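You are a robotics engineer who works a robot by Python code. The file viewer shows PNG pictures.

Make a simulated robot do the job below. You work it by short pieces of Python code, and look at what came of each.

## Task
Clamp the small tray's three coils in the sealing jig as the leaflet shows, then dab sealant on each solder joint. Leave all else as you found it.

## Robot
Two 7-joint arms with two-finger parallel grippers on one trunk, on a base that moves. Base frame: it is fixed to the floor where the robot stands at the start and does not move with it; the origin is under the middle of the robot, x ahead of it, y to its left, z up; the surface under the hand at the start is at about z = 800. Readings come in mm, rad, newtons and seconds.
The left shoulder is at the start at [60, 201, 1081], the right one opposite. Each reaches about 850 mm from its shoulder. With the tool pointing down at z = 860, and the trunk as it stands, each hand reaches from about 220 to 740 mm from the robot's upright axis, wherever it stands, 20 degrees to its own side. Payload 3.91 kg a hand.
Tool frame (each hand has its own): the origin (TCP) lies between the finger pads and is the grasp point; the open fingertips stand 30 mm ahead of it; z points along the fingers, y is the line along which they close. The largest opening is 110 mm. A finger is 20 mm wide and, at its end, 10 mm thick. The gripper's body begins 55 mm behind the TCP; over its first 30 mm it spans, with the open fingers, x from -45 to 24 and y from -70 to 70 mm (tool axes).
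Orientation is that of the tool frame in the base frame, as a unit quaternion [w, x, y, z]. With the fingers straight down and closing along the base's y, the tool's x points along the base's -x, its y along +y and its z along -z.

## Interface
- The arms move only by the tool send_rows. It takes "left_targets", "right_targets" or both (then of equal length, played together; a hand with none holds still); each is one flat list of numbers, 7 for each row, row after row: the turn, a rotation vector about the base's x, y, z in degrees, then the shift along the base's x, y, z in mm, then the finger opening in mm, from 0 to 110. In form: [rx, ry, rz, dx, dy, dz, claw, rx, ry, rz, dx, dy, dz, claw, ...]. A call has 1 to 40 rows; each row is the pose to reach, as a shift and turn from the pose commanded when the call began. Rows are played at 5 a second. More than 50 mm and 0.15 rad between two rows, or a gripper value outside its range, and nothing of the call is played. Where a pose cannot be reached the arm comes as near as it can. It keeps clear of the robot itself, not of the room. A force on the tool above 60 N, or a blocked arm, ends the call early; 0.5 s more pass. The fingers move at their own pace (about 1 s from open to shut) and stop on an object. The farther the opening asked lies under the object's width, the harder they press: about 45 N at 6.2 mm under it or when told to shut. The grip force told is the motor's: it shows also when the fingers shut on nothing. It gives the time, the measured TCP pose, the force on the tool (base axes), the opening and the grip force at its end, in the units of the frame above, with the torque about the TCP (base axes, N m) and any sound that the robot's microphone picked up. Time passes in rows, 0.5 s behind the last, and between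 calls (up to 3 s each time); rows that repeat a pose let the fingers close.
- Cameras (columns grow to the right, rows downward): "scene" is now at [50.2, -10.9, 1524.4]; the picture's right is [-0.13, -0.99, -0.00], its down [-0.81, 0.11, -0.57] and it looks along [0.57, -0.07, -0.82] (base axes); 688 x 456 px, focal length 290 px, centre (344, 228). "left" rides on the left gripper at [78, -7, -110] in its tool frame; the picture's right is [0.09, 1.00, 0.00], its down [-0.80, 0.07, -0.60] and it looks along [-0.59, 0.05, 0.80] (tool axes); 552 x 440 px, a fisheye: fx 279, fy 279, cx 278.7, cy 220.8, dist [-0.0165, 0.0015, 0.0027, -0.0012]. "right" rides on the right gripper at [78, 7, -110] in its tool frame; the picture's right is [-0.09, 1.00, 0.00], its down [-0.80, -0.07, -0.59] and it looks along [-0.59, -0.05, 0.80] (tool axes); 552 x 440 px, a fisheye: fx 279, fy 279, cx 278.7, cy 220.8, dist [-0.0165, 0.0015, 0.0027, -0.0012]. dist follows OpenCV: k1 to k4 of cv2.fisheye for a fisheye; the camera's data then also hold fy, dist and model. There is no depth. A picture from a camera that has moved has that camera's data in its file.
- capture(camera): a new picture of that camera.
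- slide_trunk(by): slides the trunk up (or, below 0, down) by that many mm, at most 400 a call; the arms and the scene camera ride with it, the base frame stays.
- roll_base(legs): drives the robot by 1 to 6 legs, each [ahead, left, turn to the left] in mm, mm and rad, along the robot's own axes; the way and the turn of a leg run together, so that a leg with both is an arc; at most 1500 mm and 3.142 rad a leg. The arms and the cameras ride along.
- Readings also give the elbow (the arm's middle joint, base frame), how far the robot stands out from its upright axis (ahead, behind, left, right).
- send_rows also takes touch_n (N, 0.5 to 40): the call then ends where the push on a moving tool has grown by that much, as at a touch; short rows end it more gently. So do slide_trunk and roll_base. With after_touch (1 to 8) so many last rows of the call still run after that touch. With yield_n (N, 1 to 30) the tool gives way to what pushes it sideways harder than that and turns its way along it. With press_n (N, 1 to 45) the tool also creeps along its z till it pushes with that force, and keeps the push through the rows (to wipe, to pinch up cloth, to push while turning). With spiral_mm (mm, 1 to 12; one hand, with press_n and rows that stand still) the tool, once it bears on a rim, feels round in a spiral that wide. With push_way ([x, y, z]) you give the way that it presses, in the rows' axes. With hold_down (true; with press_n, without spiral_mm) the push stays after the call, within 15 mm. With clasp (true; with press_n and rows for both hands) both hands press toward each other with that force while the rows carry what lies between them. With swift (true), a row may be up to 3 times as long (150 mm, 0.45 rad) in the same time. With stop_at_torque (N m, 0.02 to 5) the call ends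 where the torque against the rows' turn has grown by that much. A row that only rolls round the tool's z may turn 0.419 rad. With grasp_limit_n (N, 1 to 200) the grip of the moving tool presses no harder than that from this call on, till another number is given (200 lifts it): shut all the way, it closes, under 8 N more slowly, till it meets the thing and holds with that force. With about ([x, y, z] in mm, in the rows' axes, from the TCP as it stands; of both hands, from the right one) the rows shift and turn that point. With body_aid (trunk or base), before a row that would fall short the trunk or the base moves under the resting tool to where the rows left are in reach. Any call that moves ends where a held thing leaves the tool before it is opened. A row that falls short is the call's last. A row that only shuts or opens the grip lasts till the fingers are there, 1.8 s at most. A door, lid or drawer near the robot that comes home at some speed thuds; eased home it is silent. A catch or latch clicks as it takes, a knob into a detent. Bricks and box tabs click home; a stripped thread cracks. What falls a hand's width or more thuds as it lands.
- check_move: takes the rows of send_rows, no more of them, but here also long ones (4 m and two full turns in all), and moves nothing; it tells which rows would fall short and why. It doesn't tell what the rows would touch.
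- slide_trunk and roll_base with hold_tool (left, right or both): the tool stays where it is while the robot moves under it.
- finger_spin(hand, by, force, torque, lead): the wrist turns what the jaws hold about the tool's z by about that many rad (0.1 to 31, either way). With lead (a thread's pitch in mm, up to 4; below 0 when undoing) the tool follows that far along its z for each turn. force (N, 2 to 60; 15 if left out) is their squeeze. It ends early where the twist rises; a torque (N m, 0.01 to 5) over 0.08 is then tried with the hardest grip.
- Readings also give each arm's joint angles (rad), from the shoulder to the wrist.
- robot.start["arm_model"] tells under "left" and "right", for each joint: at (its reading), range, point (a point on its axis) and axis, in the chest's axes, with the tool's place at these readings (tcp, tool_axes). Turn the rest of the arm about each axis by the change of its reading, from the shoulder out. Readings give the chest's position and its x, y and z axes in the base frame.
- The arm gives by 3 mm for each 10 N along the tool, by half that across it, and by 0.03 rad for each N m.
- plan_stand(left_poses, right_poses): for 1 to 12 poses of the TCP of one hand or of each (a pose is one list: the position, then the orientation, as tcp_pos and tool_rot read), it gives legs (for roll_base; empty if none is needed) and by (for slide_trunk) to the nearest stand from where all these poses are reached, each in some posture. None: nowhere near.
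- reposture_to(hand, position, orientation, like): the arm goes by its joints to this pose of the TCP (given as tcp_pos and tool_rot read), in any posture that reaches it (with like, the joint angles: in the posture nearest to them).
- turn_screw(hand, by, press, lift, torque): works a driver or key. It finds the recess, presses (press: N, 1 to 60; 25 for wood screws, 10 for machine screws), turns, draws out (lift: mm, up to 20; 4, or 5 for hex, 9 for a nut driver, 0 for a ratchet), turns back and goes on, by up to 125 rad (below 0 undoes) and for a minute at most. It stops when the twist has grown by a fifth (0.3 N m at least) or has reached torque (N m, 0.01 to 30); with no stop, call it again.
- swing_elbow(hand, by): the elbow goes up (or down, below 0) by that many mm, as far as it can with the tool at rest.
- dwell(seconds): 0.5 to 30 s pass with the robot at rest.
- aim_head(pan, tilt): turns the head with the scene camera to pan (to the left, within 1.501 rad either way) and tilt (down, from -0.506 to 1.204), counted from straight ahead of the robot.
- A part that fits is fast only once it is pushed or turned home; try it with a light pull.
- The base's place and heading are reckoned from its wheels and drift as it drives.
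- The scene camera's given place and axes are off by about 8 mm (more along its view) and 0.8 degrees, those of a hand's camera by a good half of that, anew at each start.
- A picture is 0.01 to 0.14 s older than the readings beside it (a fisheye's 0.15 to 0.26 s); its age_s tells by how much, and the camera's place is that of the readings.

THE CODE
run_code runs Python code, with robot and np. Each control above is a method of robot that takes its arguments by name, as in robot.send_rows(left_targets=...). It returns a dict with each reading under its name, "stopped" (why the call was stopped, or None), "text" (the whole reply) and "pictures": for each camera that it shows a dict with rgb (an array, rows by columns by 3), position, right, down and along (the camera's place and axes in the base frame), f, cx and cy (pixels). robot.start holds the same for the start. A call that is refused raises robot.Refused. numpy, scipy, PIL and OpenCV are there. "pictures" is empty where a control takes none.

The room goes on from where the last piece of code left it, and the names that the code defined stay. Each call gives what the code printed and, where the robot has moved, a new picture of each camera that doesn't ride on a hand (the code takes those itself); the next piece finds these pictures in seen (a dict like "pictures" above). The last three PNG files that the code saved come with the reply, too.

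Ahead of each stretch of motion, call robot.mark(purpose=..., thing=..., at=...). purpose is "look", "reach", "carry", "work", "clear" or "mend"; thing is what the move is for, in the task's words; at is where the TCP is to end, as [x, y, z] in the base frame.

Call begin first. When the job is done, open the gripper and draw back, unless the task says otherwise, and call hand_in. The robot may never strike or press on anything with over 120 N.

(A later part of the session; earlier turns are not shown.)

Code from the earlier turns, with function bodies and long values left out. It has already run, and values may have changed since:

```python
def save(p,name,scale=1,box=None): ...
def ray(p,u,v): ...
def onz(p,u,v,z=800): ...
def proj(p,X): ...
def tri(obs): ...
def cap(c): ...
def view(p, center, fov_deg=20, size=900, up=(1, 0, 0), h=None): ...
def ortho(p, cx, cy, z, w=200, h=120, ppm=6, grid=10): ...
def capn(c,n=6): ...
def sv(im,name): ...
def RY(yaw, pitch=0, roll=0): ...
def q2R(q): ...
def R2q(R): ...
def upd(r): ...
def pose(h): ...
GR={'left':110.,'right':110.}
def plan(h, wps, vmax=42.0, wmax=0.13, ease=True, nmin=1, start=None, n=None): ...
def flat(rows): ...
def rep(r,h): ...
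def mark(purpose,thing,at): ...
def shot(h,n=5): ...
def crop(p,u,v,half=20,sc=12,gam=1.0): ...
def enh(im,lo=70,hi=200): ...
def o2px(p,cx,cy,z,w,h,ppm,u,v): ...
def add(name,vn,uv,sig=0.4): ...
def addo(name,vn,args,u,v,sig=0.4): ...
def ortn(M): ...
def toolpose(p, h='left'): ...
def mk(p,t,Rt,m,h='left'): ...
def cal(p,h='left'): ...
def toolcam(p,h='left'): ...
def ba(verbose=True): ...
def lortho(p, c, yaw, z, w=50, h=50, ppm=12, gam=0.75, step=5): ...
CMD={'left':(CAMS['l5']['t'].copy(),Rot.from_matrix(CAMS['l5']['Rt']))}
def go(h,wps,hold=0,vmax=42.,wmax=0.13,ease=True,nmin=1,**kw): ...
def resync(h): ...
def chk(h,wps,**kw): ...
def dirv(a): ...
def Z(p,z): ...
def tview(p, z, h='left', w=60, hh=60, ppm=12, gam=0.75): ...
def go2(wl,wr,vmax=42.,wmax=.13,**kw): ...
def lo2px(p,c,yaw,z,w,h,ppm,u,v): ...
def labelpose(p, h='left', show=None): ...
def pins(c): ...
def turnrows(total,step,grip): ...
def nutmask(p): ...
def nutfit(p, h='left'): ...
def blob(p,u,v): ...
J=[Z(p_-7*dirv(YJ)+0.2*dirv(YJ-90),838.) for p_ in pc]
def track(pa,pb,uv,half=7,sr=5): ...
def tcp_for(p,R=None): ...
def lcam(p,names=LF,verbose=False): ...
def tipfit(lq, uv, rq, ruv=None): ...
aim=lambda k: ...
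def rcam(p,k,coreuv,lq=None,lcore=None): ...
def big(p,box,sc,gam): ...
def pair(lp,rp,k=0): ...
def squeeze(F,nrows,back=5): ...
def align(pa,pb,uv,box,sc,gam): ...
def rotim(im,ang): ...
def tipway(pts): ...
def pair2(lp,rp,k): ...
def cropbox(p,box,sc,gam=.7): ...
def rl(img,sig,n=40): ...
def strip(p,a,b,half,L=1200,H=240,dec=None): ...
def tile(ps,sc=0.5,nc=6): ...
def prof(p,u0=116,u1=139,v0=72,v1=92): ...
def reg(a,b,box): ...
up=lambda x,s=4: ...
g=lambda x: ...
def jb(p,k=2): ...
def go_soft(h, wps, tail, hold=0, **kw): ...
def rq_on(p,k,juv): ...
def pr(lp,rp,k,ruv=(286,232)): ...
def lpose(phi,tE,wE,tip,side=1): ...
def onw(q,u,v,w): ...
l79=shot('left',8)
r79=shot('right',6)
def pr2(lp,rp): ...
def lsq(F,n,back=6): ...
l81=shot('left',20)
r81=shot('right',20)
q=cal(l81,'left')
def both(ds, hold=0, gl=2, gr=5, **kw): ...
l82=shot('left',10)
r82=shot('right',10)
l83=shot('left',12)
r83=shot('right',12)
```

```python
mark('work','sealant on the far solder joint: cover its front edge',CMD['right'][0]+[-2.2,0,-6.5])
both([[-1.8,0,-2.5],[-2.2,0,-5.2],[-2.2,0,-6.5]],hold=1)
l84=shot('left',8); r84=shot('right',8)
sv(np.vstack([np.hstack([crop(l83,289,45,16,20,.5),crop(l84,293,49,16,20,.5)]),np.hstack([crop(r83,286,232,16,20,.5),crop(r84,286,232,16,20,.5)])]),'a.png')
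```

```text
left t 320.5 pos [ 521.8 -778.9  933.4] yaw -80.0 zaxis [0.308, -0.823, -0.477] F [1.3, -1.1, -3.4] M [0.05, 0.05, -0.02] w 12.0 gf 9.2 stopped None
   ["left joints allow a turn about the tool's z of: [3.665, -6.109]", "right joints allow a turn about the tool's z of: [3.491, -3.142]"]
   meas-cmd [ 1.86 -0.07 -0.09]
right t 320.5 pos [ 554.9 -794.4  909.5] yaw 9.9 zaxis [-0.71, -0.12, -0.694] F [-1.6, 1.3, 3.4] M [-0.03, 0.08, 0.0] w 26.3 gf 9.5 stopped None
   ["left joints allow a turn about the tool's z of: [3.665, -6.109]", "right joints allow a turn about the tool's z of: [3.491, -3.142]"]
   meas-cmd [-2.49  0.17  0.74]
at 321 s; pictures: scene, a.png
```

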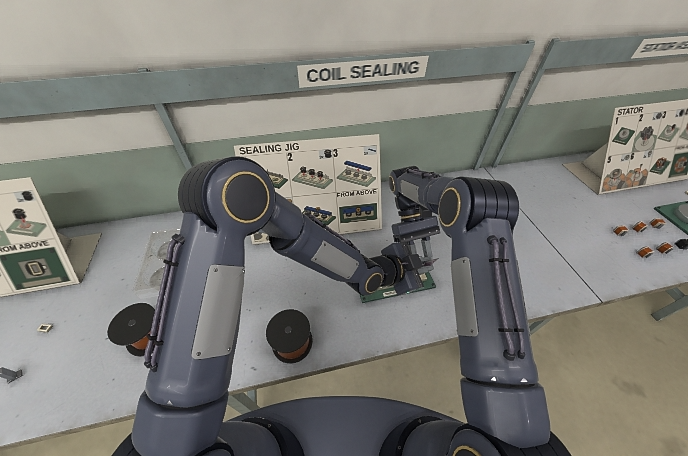

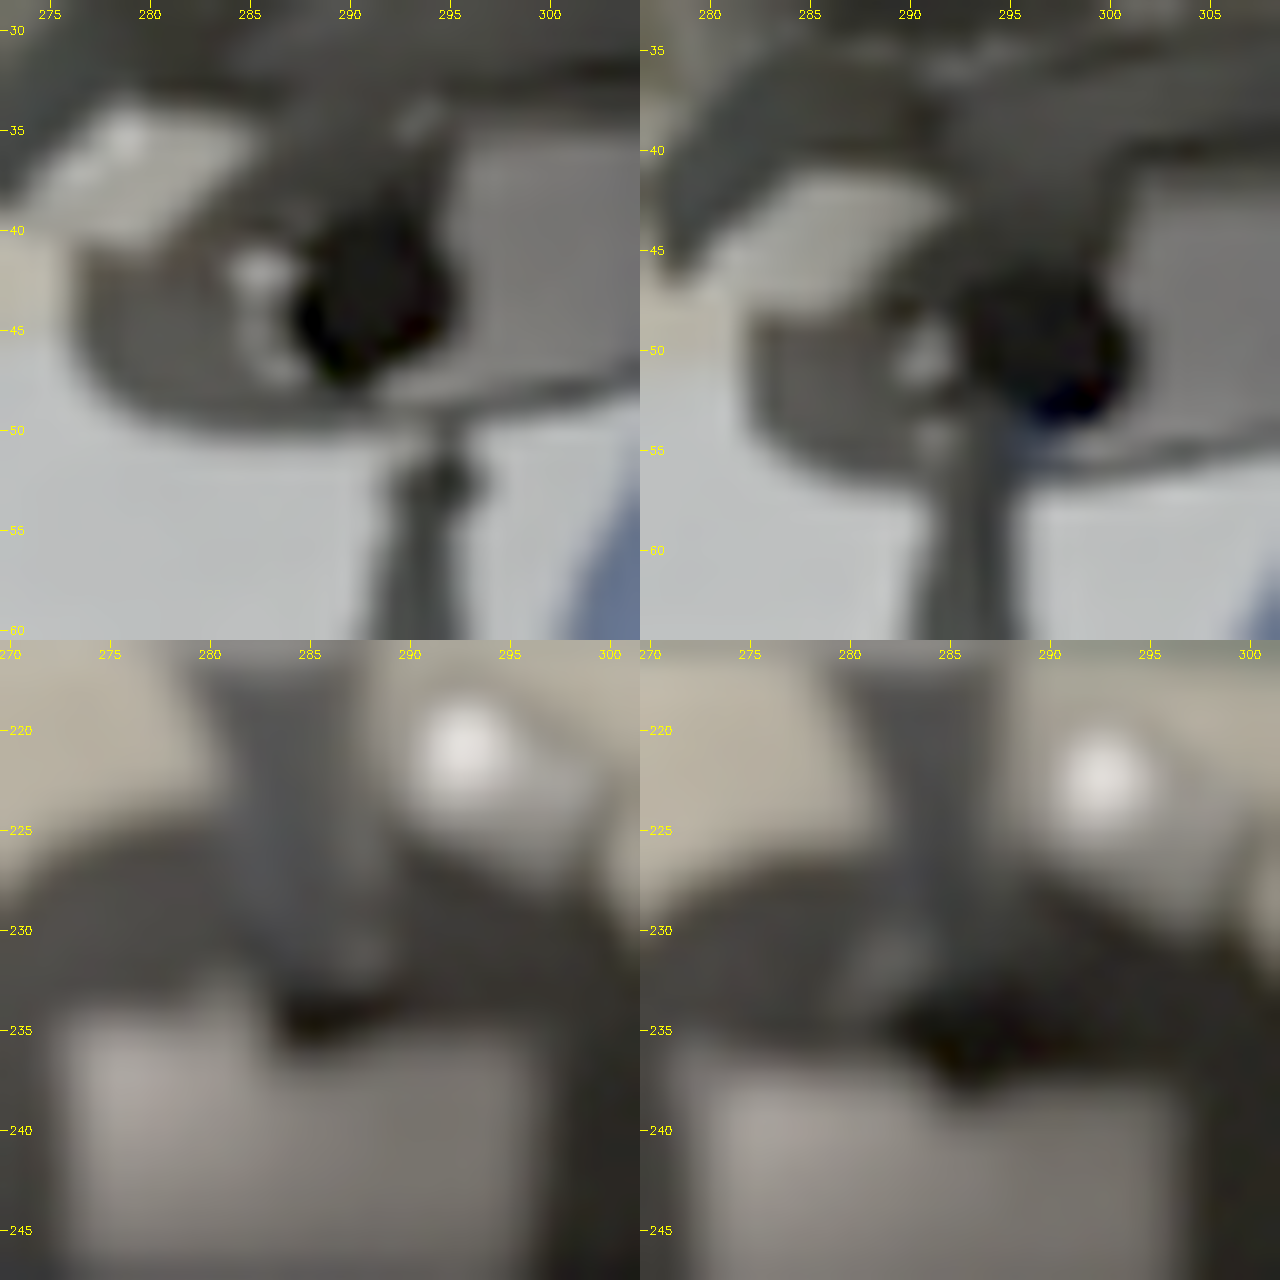

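```python
def hop(D,up=13,gl=18):
    D=np.array(D,float)
    return [[0,0,4],D*[.08,.08,0]+[0,0,up-2],D*[.35,.35,0]+[0,0,up+1],D*[.7,.7,0]+[0,0,up+1],D*[.95,.95,0]+[0,0,max(up-3,D[2]+3)],D+[0,0,1.5],D]
D=J[1]-J[2]+[0.6,0,2.5]
ds=hop(D)
print(robot.check_move(left_targets=flat([[0,0,0,*d,18] for d in ds+[2*D]]),right_targets=flat([[0,0,0,*d,5] for d in ds+[2*D]]))['text'][:400])
mark('carry','sealant tube to the middle solder joint',CMD['right'][0]+D)
both(ds,hold=1,gl=18)
l85=shot('left',10); r85=shot('right',10)
sv(np.hstack([crop(l85,291,49,16,20,.5),crop(r85,286,232,16,20,.5)]),'a.png')
sv(big(l85,(230,10,380,230),5,.6),'b.png');sv(big(r85,(190,170,380,270),6,.6),'c.png')
```

```text
every row is in reach
left t 322.9 pos [ 517.  -723.9  934.6] yaw -80.0 zaxis [0.311, -0.824, -0.473] F [-0.4, 0.3, -0.5] M [0.01, -0.02, 0.0] w 18.0 gf 0.0 stopped None
   ["left joints allow a turn about the tool's z of: [3.665, -6.109]", "right joints allow a turn about the tool's z of: [3.491, -3.316]"]
   meas-cmd [ 0.76 -0.77 -1.39]
right t 322.9 pos [ 553.  -739.5  910.5] yaw 10.1 zaxis [-0.707, -0.122, -0.697] F [0.0, -0.1, 0.0] M [0.02, -0.01, -0.02] w 26.3 gf 9.0 stopped None
   ["left joints allow a turn about the tool's z of: [3.665, -6.109]", "right joints allow a turn about the tool's z of: [3.491, -3.316]"]
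   meas-cmd [-0.69 -0.63 -0.76]
at 323 s; pictures: scene, a.png, b.png, c.png
```

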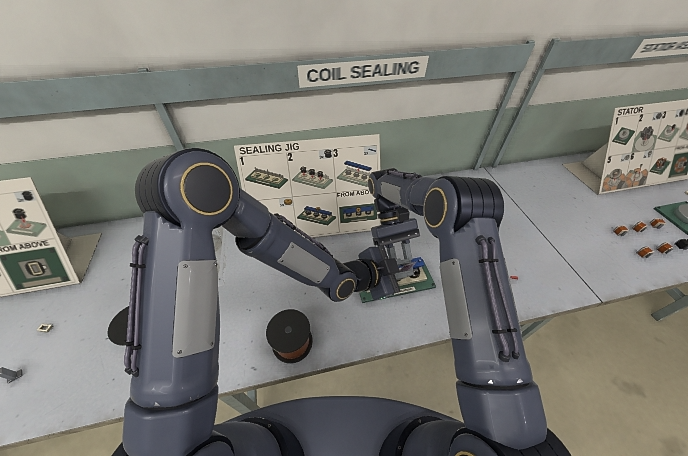

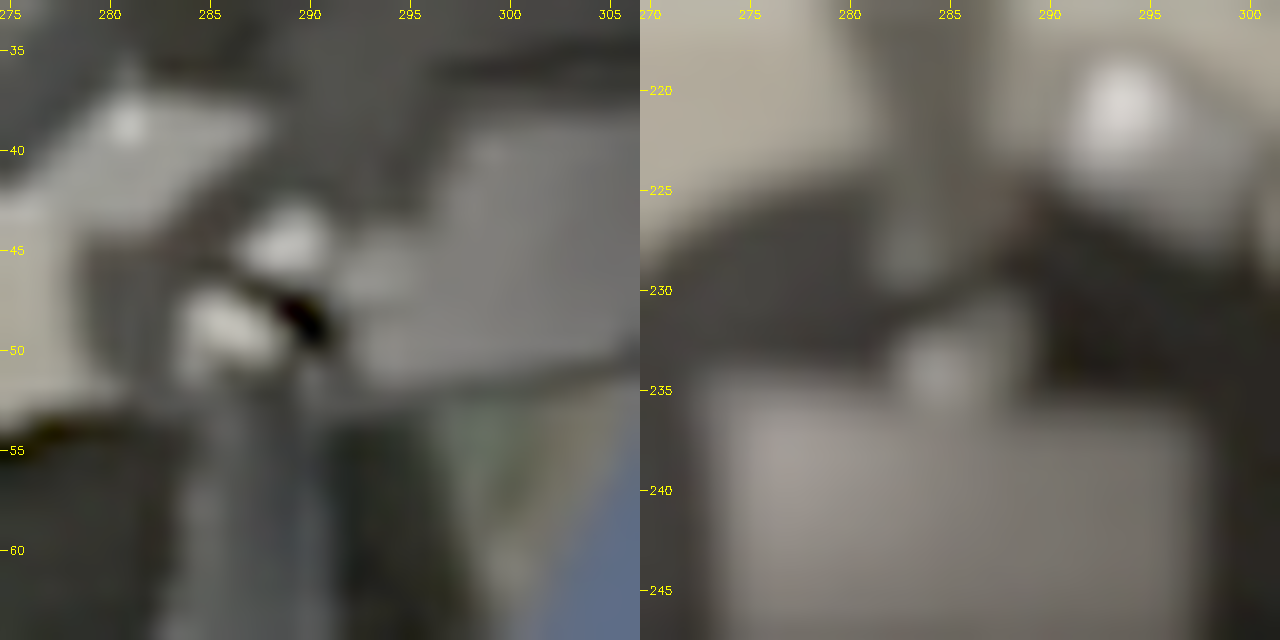

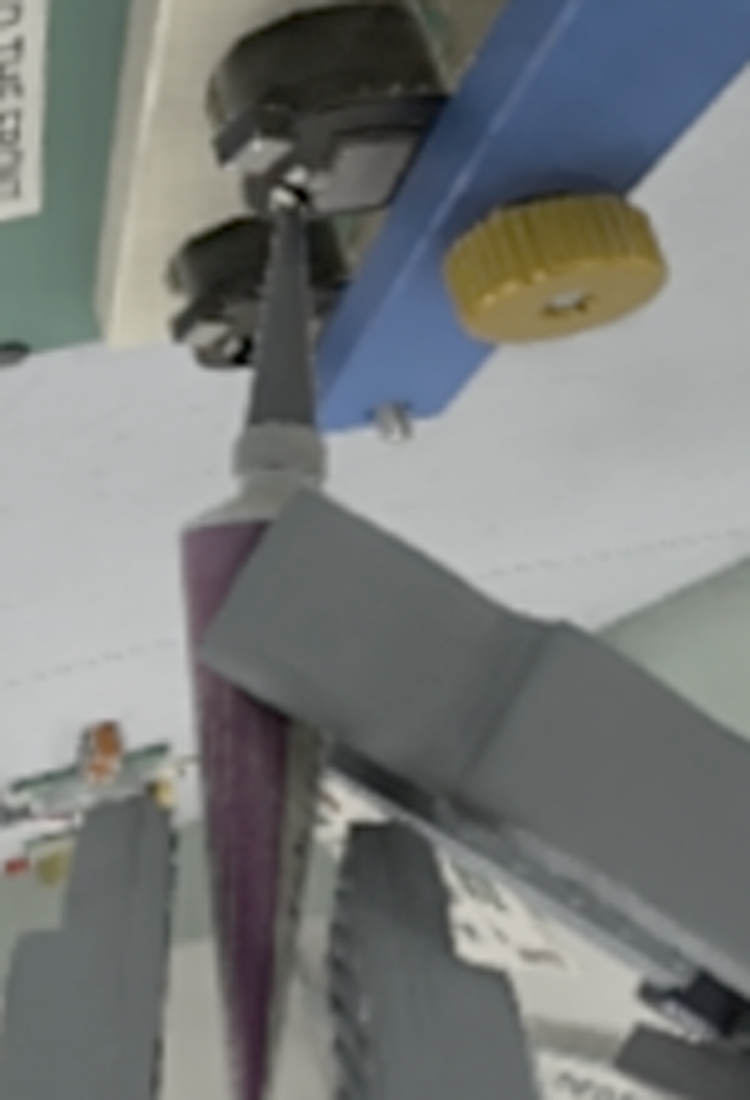

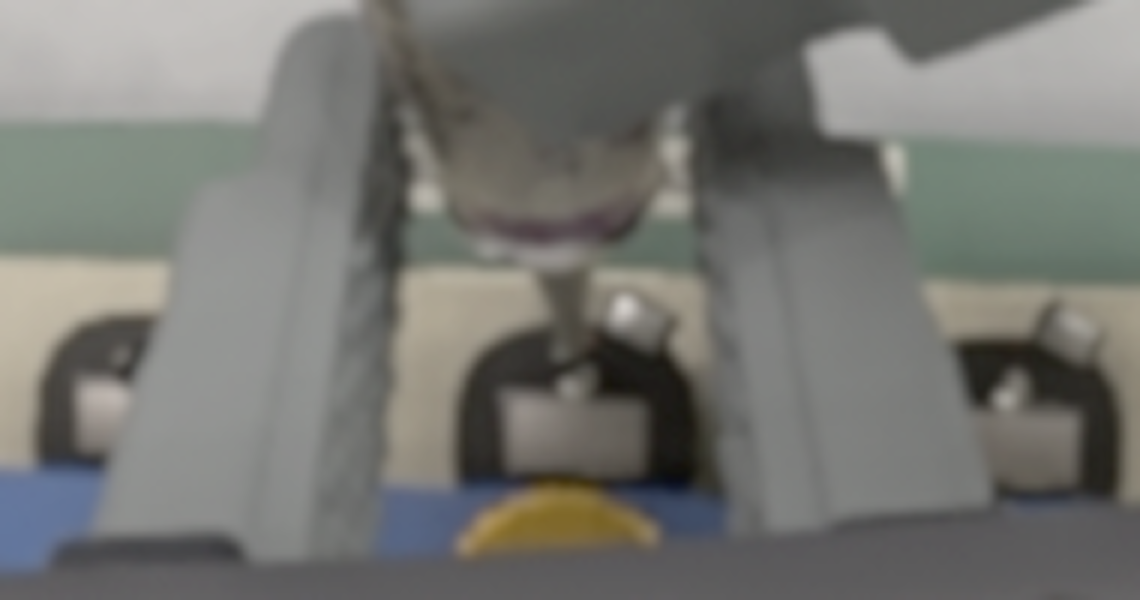

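```python
d=np.array([1.6,1.5,-0.4])
mark('work','sealant on the middle solder joint: nozzle to the joint',CMD['right'][0]+d)
both([d*.6,d],hold=1,gl=2,grasp_limit_n=8)
l86=shot('left',8); r86=shot('right',8)
def pr3(lp,rp): return np.hstack([crop(lp,291,49,16,20,.5),crop(rp,286,232,16,20,.5)])
sv(np.vstack([pr3(l85,r85),pr3(l86,r86)]),'a.png')
```

```text
left t 324.4 pos [ 518.7 -722.4  934.1] yaw -79.8 zaxis [0.31, -0.827, -0.47] F [-0.5, 0.5, 0.4] M [-0.02, 0.03, 0.03] w 12.0 gf 15.6 stopped None
   ["left joints allow a turn about the tool's z of: [3.665, -6.109]", "right joints allow a turn about the tool's z of: [3.491, -3.316]"]
   meas-cmd [ 0.86 -0.77 -1.49]
right t 324.4 pos [ 554.2 -738.7  911.1] yaw 10.1 zaxis [-0.707, -0.122, -0.697] F [0.2, -0.9, -0.1] M [0.04, -0.03, 0.02] w 26.3 gf 9.1 stopped None
   ["left joints allow a turn about the tool's z of: [3.665, -6.109]", "right joints allow a turn about the tool's z of: [3.491, -3.316]"]
   meas-cmd [-1.09 -1.33  0.24]
at 324 s; pictures: scene, a.png
```

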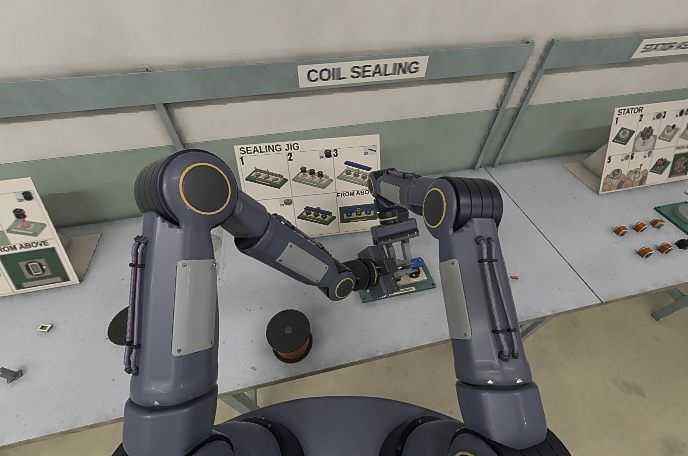

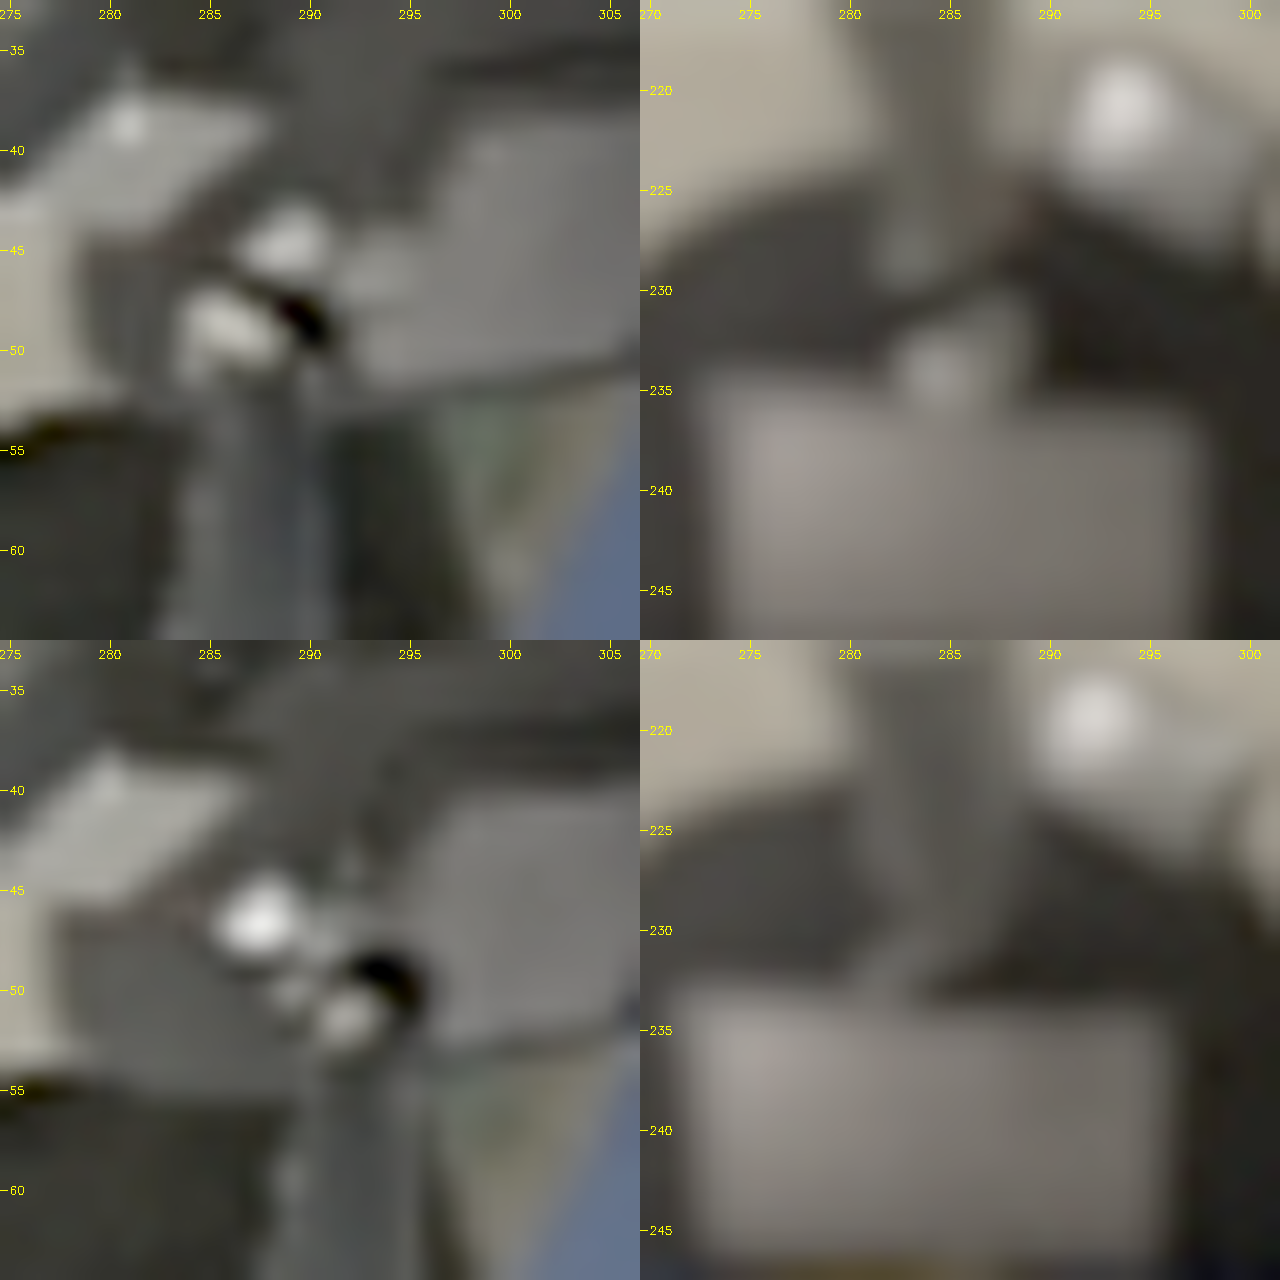

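```python
d=np.array([-1.2,0,-2.0])
mark('work','sealant on the middle solder joint: dab and squeeze',CMD['right'][0]+d)
both([d*.6,d],hold=1,gl=0,grasp_limit_n=22)
r=upd(robot.send_rows(left_targets=flat([[0,0,0,0,0,0,2]]*1),right_targets=flat([[0,0,0,0,0,0,5]]*1),grasp_limit_n=7));rep(r,'left');rep(r,'right')
l87=shot('left',8); r87=shot('right',8)
sv(np.vstack([pr3(l86,r86),pr3(l87,r87)]),'a.png')
```

```text
left t 325.1 pos [ 516.9 -722.9  932.8] yaw -79.8 zaxis [0.31, -0.827, -0.47] F [-0.4, 0.3, 1.0] M [-0.01, -0.03, 0.0] w 11.4 gf 19.5 stopped None
   ["left joints allow a turn about the tool's z of: [3.665, -6.109]", "right joints allow a turn about the tool's z of: [3.491, -3.316]"]
   meas-cmd [ 0.26 -1.27 -0.79]
right t 325.1 pos [ 554.1 -738.1  908.6] yaw 9.8 zaxis [-0.71, -0.117, -0.694] F [0.2, 0.1, -0.3] M [0.01, -0.01, -0.01] w 25.7 gf 20.7 stopped None
   ["left joints allow a turn about the tool's z of: [3.665, -6.109]", "right joints allow a turn about the tool's z of: [3.491, -3.316]"]
   meas-cmd [ 0.01 -0.73 -0.26]
left t 325.8 pos [ 517.1 -723.   932.6] yaw -79.8 zaxis [0.309, -0.826, -0.472] F [0.7, -0.1, -0.8] M [0.02, -0.01, 0.05] w 11.6 gf 10.1 stopped None
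   ["left joints allow a turn about the tool's z of: [3.665, -6.109]", "right joints allow a turn about the tool's z of: [3.491, -3.316]"]
right t 325.8 pos [ 554.2 -738.2  908.4] yaw 9.8 zaxis [-0.71, -0.117, -0.694] F [-0.7, -0.4, 1.5] M [0.0, 0.06, -0.02] w 26.3 gf 10.3 stopped None
   ["left joints allow a turn about the tool's z of: [3.665, -6.109]", "right joints allow a turn about the tool's z of: [3.491, -3.316]"]
at 326 s; pictures: scene, a.png
```

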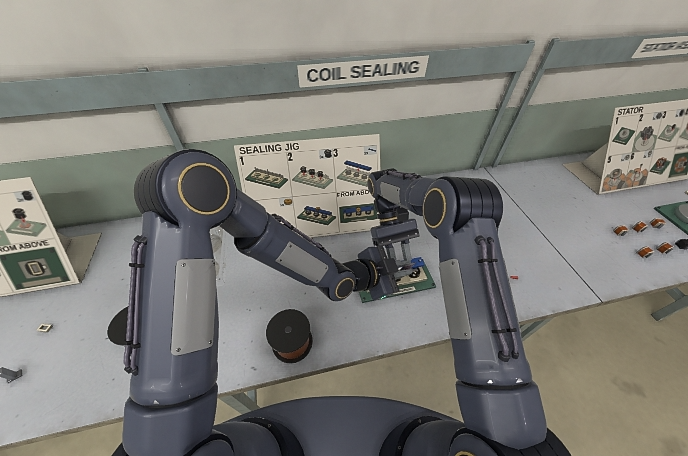

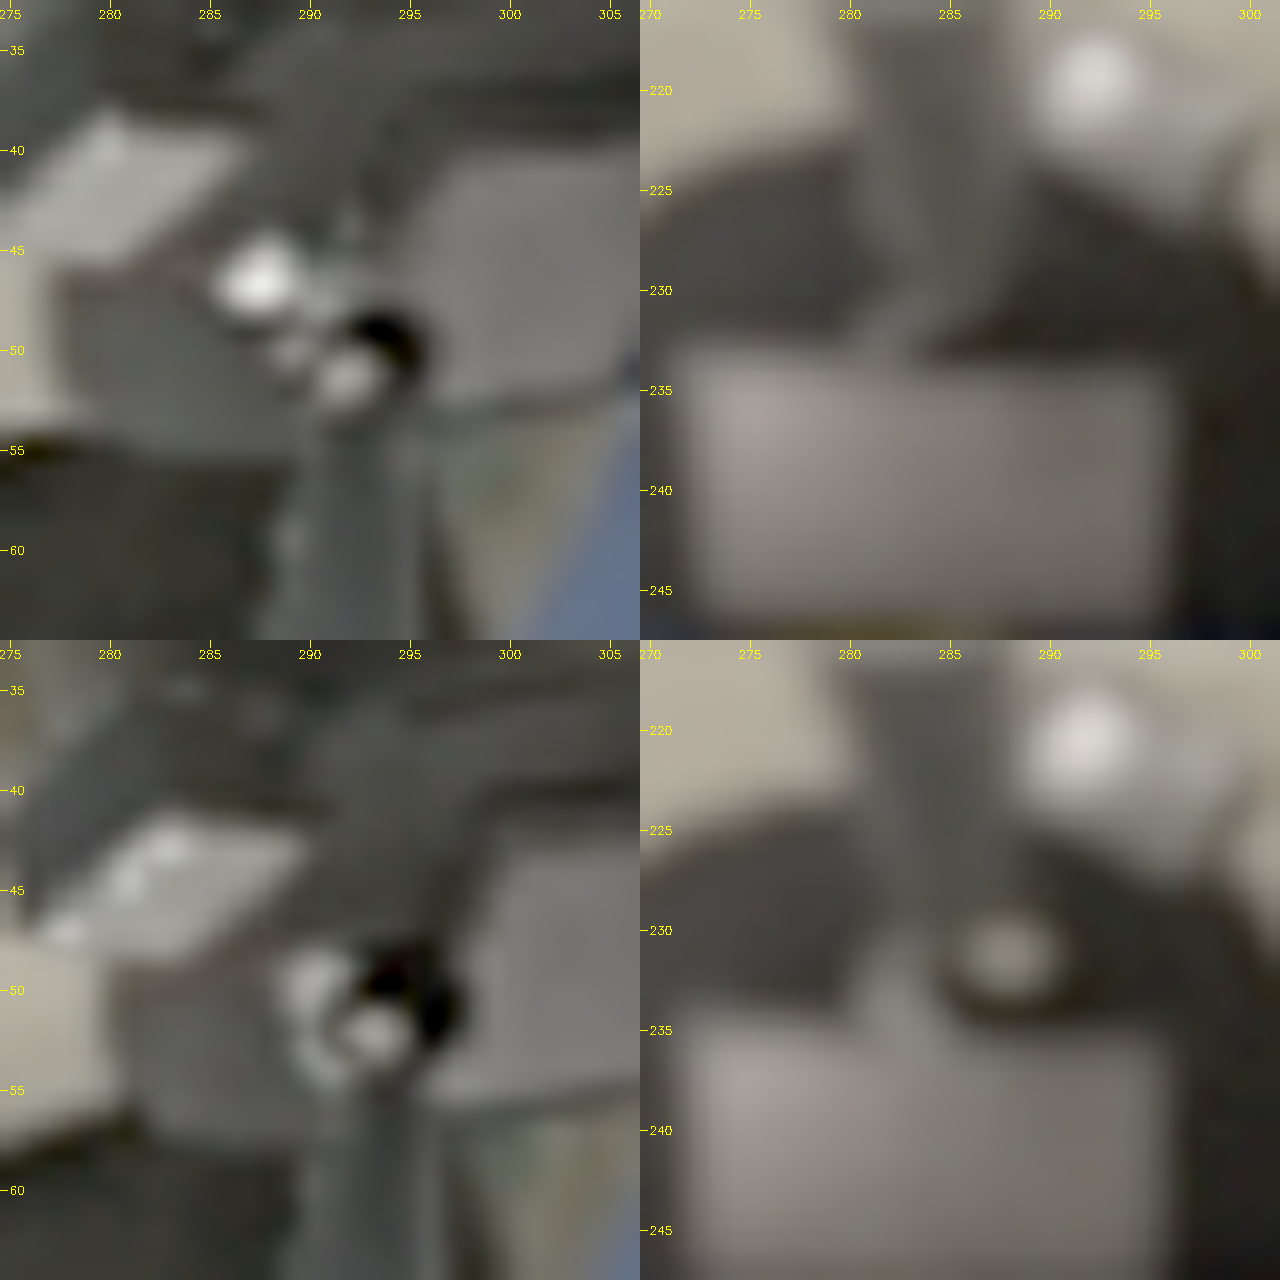

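```python
d=np.array([-1.8,0.2,-0.6])
mark('work','sealant on the middle solder joint: spread the dab over it',CMD['right'][0]+d)
both([d*.6,d],hold=2,gl=2)
l88=shot('left',8); r88=shot('right',8)
sv(np.vstack([pr3(l87,r87),pr3(l88,r88)]),'a.png')
```

```text
left t 326.7 pos [ 514.8 -723.   931.4] yaw -79.7 zaxis [0.313, -0.825, -0.47] F [-0.1, 1.3, 0.0] M [0.06, 0.01, 0.07] w 11.6 gf 10.6 stopped None
   ["left joints allow a turn about the tool's z of: [3.665, -6.109]", "right joints allow a turn about the tool's z of: [3.491, -3.316]"]
   meas-cmd [-0.04 -1.57 -1.59]
right t 326.7 pos [ 551.  -736.9  909.1] yaw 9.8 zaxis [-0.71, -0.117, -0.694] F [0.1, -1.2, 0.3] M [0.05, 0.01, 0.05] w 26.3 gf 10.8 stopped None
   ["left joints allow a turn about the tool's z of: [3.665, -6.109]", "right joints allow a turn about the tool's z of: [3.491, -3.316]"]
   meas-cmd [-1.29  0.27  0.84]
at 327 s; pictures: scene, a.png
```

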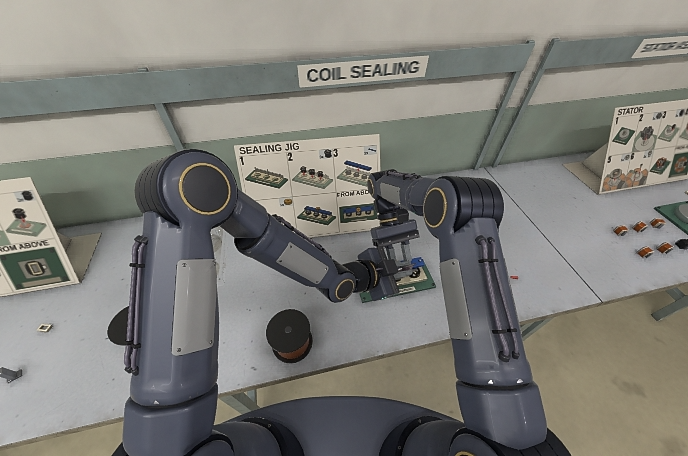

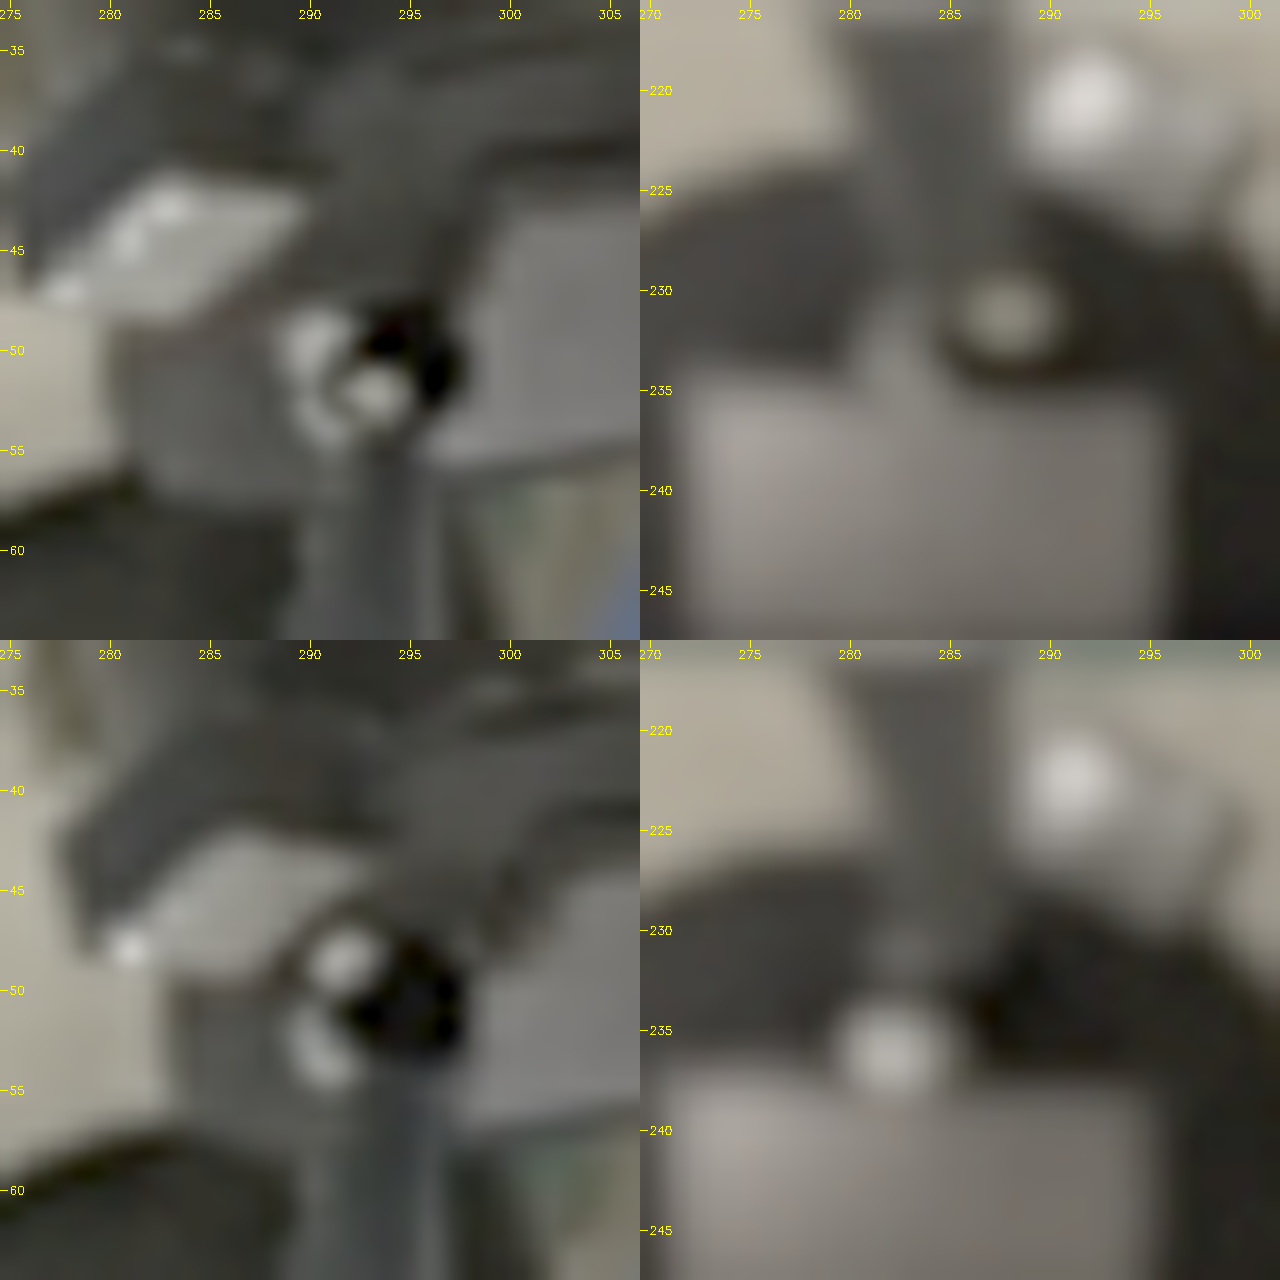

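```python
d=np.array([1.7,-1.0,-0.2])
mark('work','sealant on the middle solder joint: centre the dab on it',CMD['right'][0]+d)
both([d*.6,d],hold=1,gl=2)
l89=shot('left',8); r89=shot('right',8)
sv(np.vstack([pr3(l88,r88),pr3(l89,r89)]),'a.png')
```

```text
left t 327.5 pos [ 517.  -722.8  931.7] yaw -79.7 zaxis [0.311, -0.824, -0.473] F [2.2, -0.3, 0.2] M [0.05, -0.02, 0.08] w 11.6 gf 10.1 stopped None
   ["left joints allow a turn about the tool's z of: [3.665, -6.109]", "right joints allow a turn about the tool's z of: [3.491, -3.316]"]
   meas-cmd [ 0.46 -0.37 -1.09]
right t 327.5 pos [ 552.7 -740.2  908. ] yaw 10.1 zaxis [-0.71, -0.121, -0.694] F [-1.9, -0.8, 1.8] M [0.03, 0.02, -0.01] w 26.3 gf 9.4 stopped None
   ["left joints allow a turn about the tool's z of: [3.665, -6.109]", "right joints allow a turn about the tool's z of: [3.491, -3.316]"]
   meas-cmd [-1.29 -2.03 -0.06]
at 328 s; pictures: scene, a.png
```

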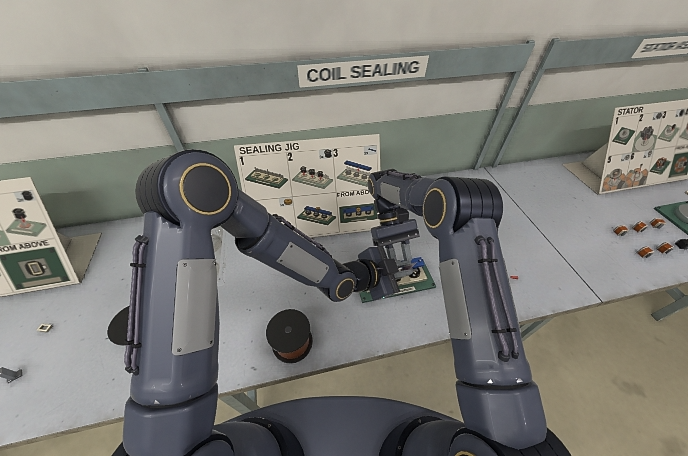

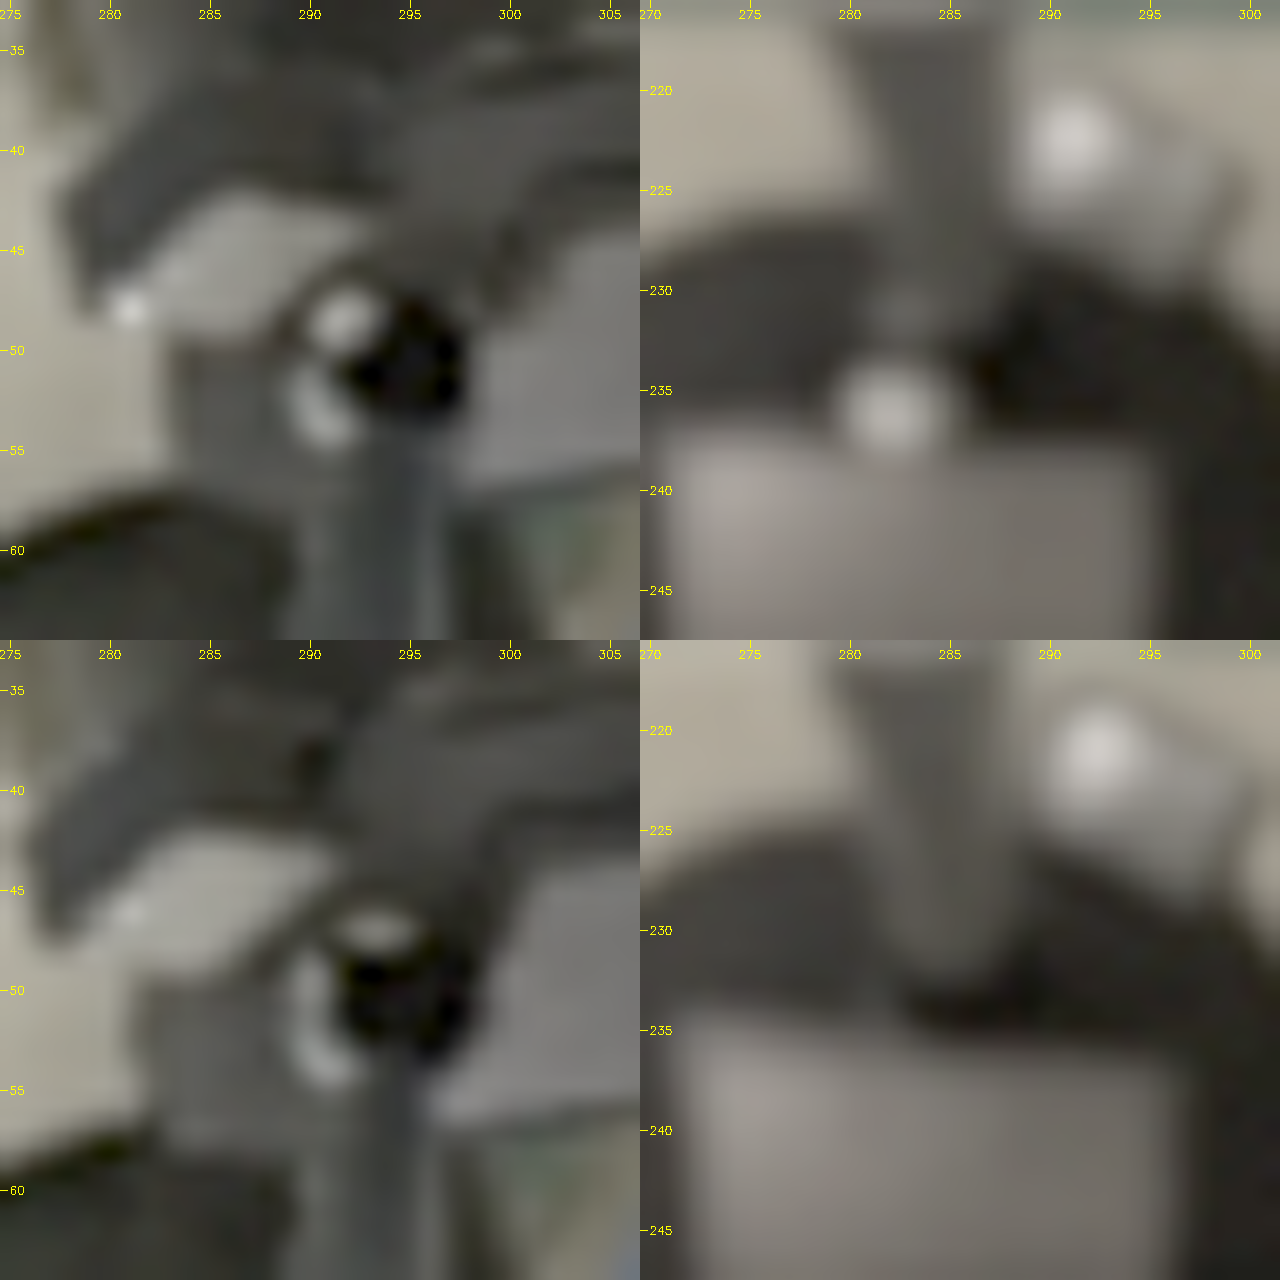

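```python
mark('work','sealant on the middle solder joint: lift the nozzle off',CMD['right'][0]+[0,0,10])
ds=[[0,0,2.5],[0,0,6.5],[0,0,10],[0,0,10]];gl=[2,18,18,18]
r=upd(robot.send_rows(left_targets=flat([[0,0,0,*d,g] for d,g in zip(ds,gl)]),right_targets=flat([[0,0,0,*d,5] for d in ds])))
for h in('left','right'): rep(r,h);CMD[h]=(CMD[h][0]+ds[-1],CMD[h][1])
GR['left']=18
l90=shot('left',10); r90=shot('right',10)
sv(np.hstack([crop(l90,289,45,16,20,.5),crop(r90,286,232,16,20,.5)]),'a.png')
sv(big(l90,(240,10,330,100),10,.55),'b.png')
```

```text
left t 328.8 pos [ 516.2 -724.   942.2] yaw -80.0 zaxis [0.308, -0.825, -0.474] F [-0.3, -0.2, 0.5] M [0.05, 0.0, 0.0] w 18.2 gf 0.0 stopped None
   ["left joints allow a turn about the tool's z of: [3.665, -6.109]", "right joints allow a turn about the tool's z of: [3.491, -3.316]"]
right t 328.8 pos [ 553.1 -738.7  917.6] yaw 10.2 zaxis [-0.711, -0.129, -0.692] F [-0.7, 0.4, -1.0] M [0.01, 0.01, 0.03] w 26.4 gf 8.4 stopped None
   ["left joints allow a turn about the tool's z of: [3.665, -6.109]", "right joints allow a turn about the tool's z of: [3.491, -3.316]"]
at 329 s; pictures: scene, a.png, b.png
```

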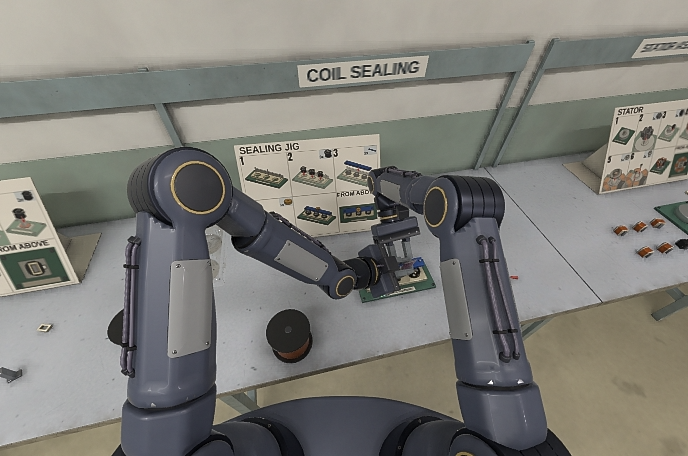

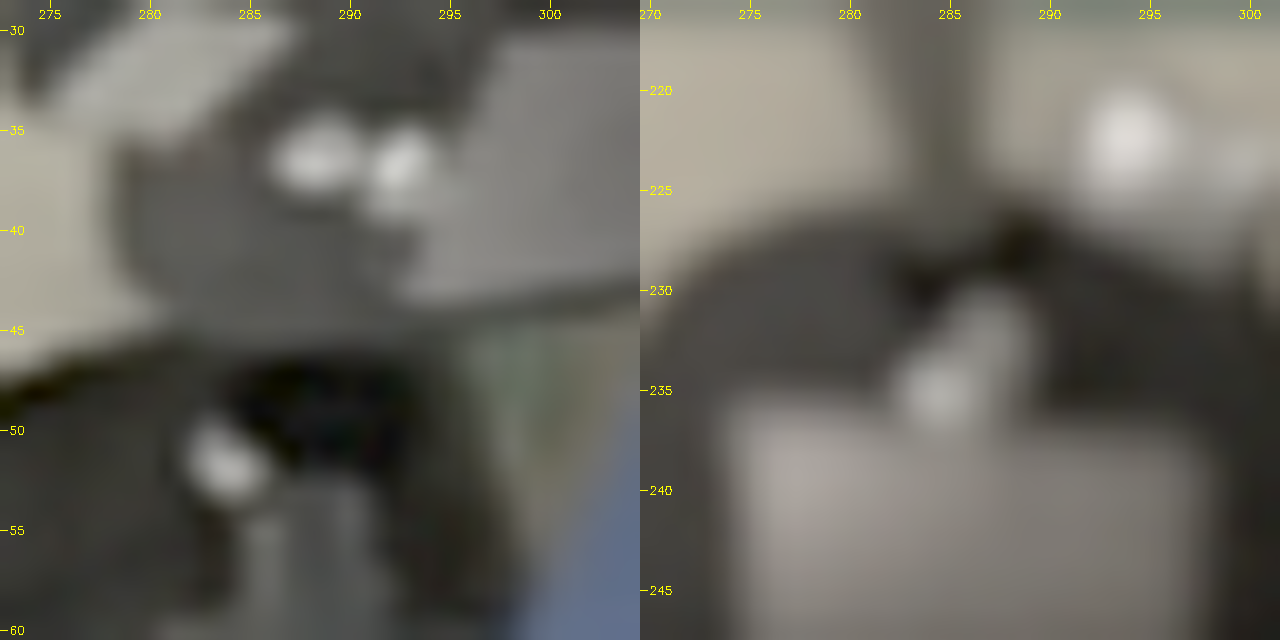

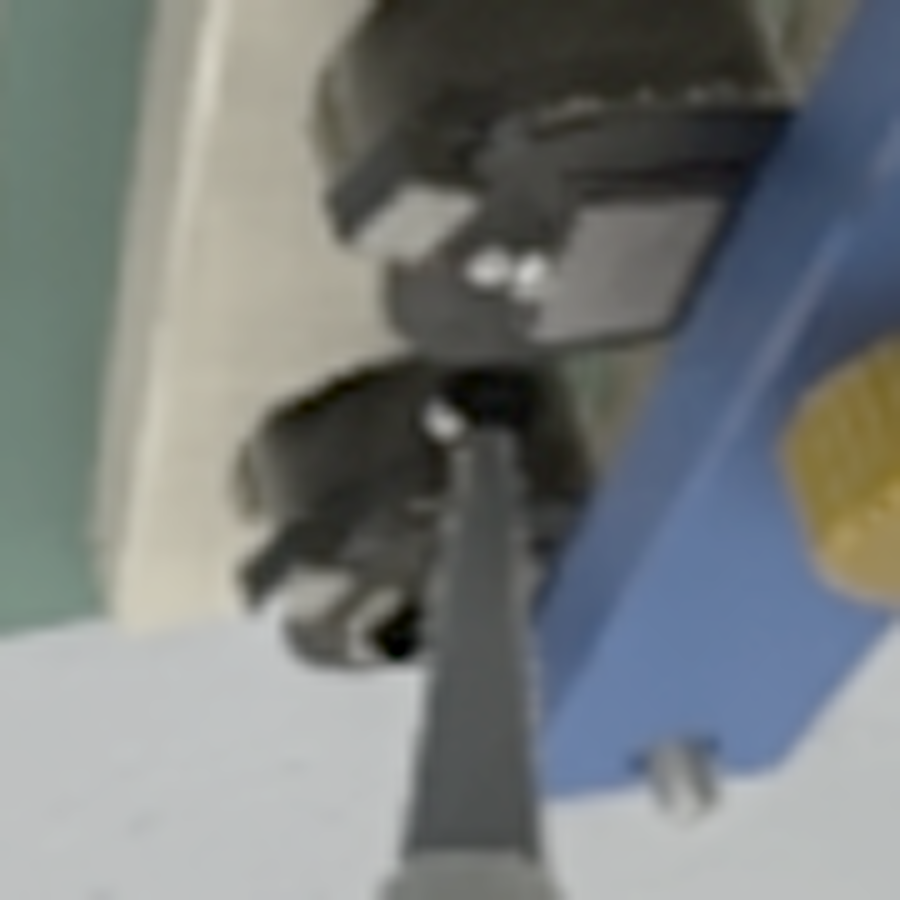

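```python
d=np.array([3.4,0.3,-7.0])
mark('work','sealant on the middle solder joint: touch the bead onto it',CMD['right'][0]+d+[0,0,-4])
both([d*[.7,.7,.35],d*[1,1,.8],d],hold=1,gl=18)
l91=shot('left',8); r91=shot('right',8)
sv(np.vstack([np.hstack([crop(l90,291,45,16,20,.5),crop(r90,286,232,16,20,.5)]),pr3(l91,r91)]),'a.png')
```

```text
left t 329.7 pos [ 519.1 -724.   935.8] yaw -79.7 zaxis [0.311, -0.824, -0.473] F [0.0, 0.0, 0.0] M [0.02, -0.04, 0.0] w 18.2 gf 0.1 stopped None
   ["left joints allow a turn about the tool's z of: [3.665, -6.109]", "right joints allow a turn about the tool's z of: [3.491, -3.316]"]
   meas-cmd [-0.84 -1.87  0.01]
right t 329.7 pos [ 556.7 -737.6  911. ] yaw 10.1 zaxis [-0.711, -0.127, -0.692] F [-0.4, -0.3, 1.0] M [0.0, -0.06, 0.0] w 26.4 gf 8.4 stopped None
   ["left joints allow a turn about the tool's z of: [3.665, -6.109]", "right joints allow a turn about the tool's z of: [3.491, -3.316]"]
   meas-cmd [-0.69  0.27 -0.06]
at 330 s; pictures: scene, a.png
```

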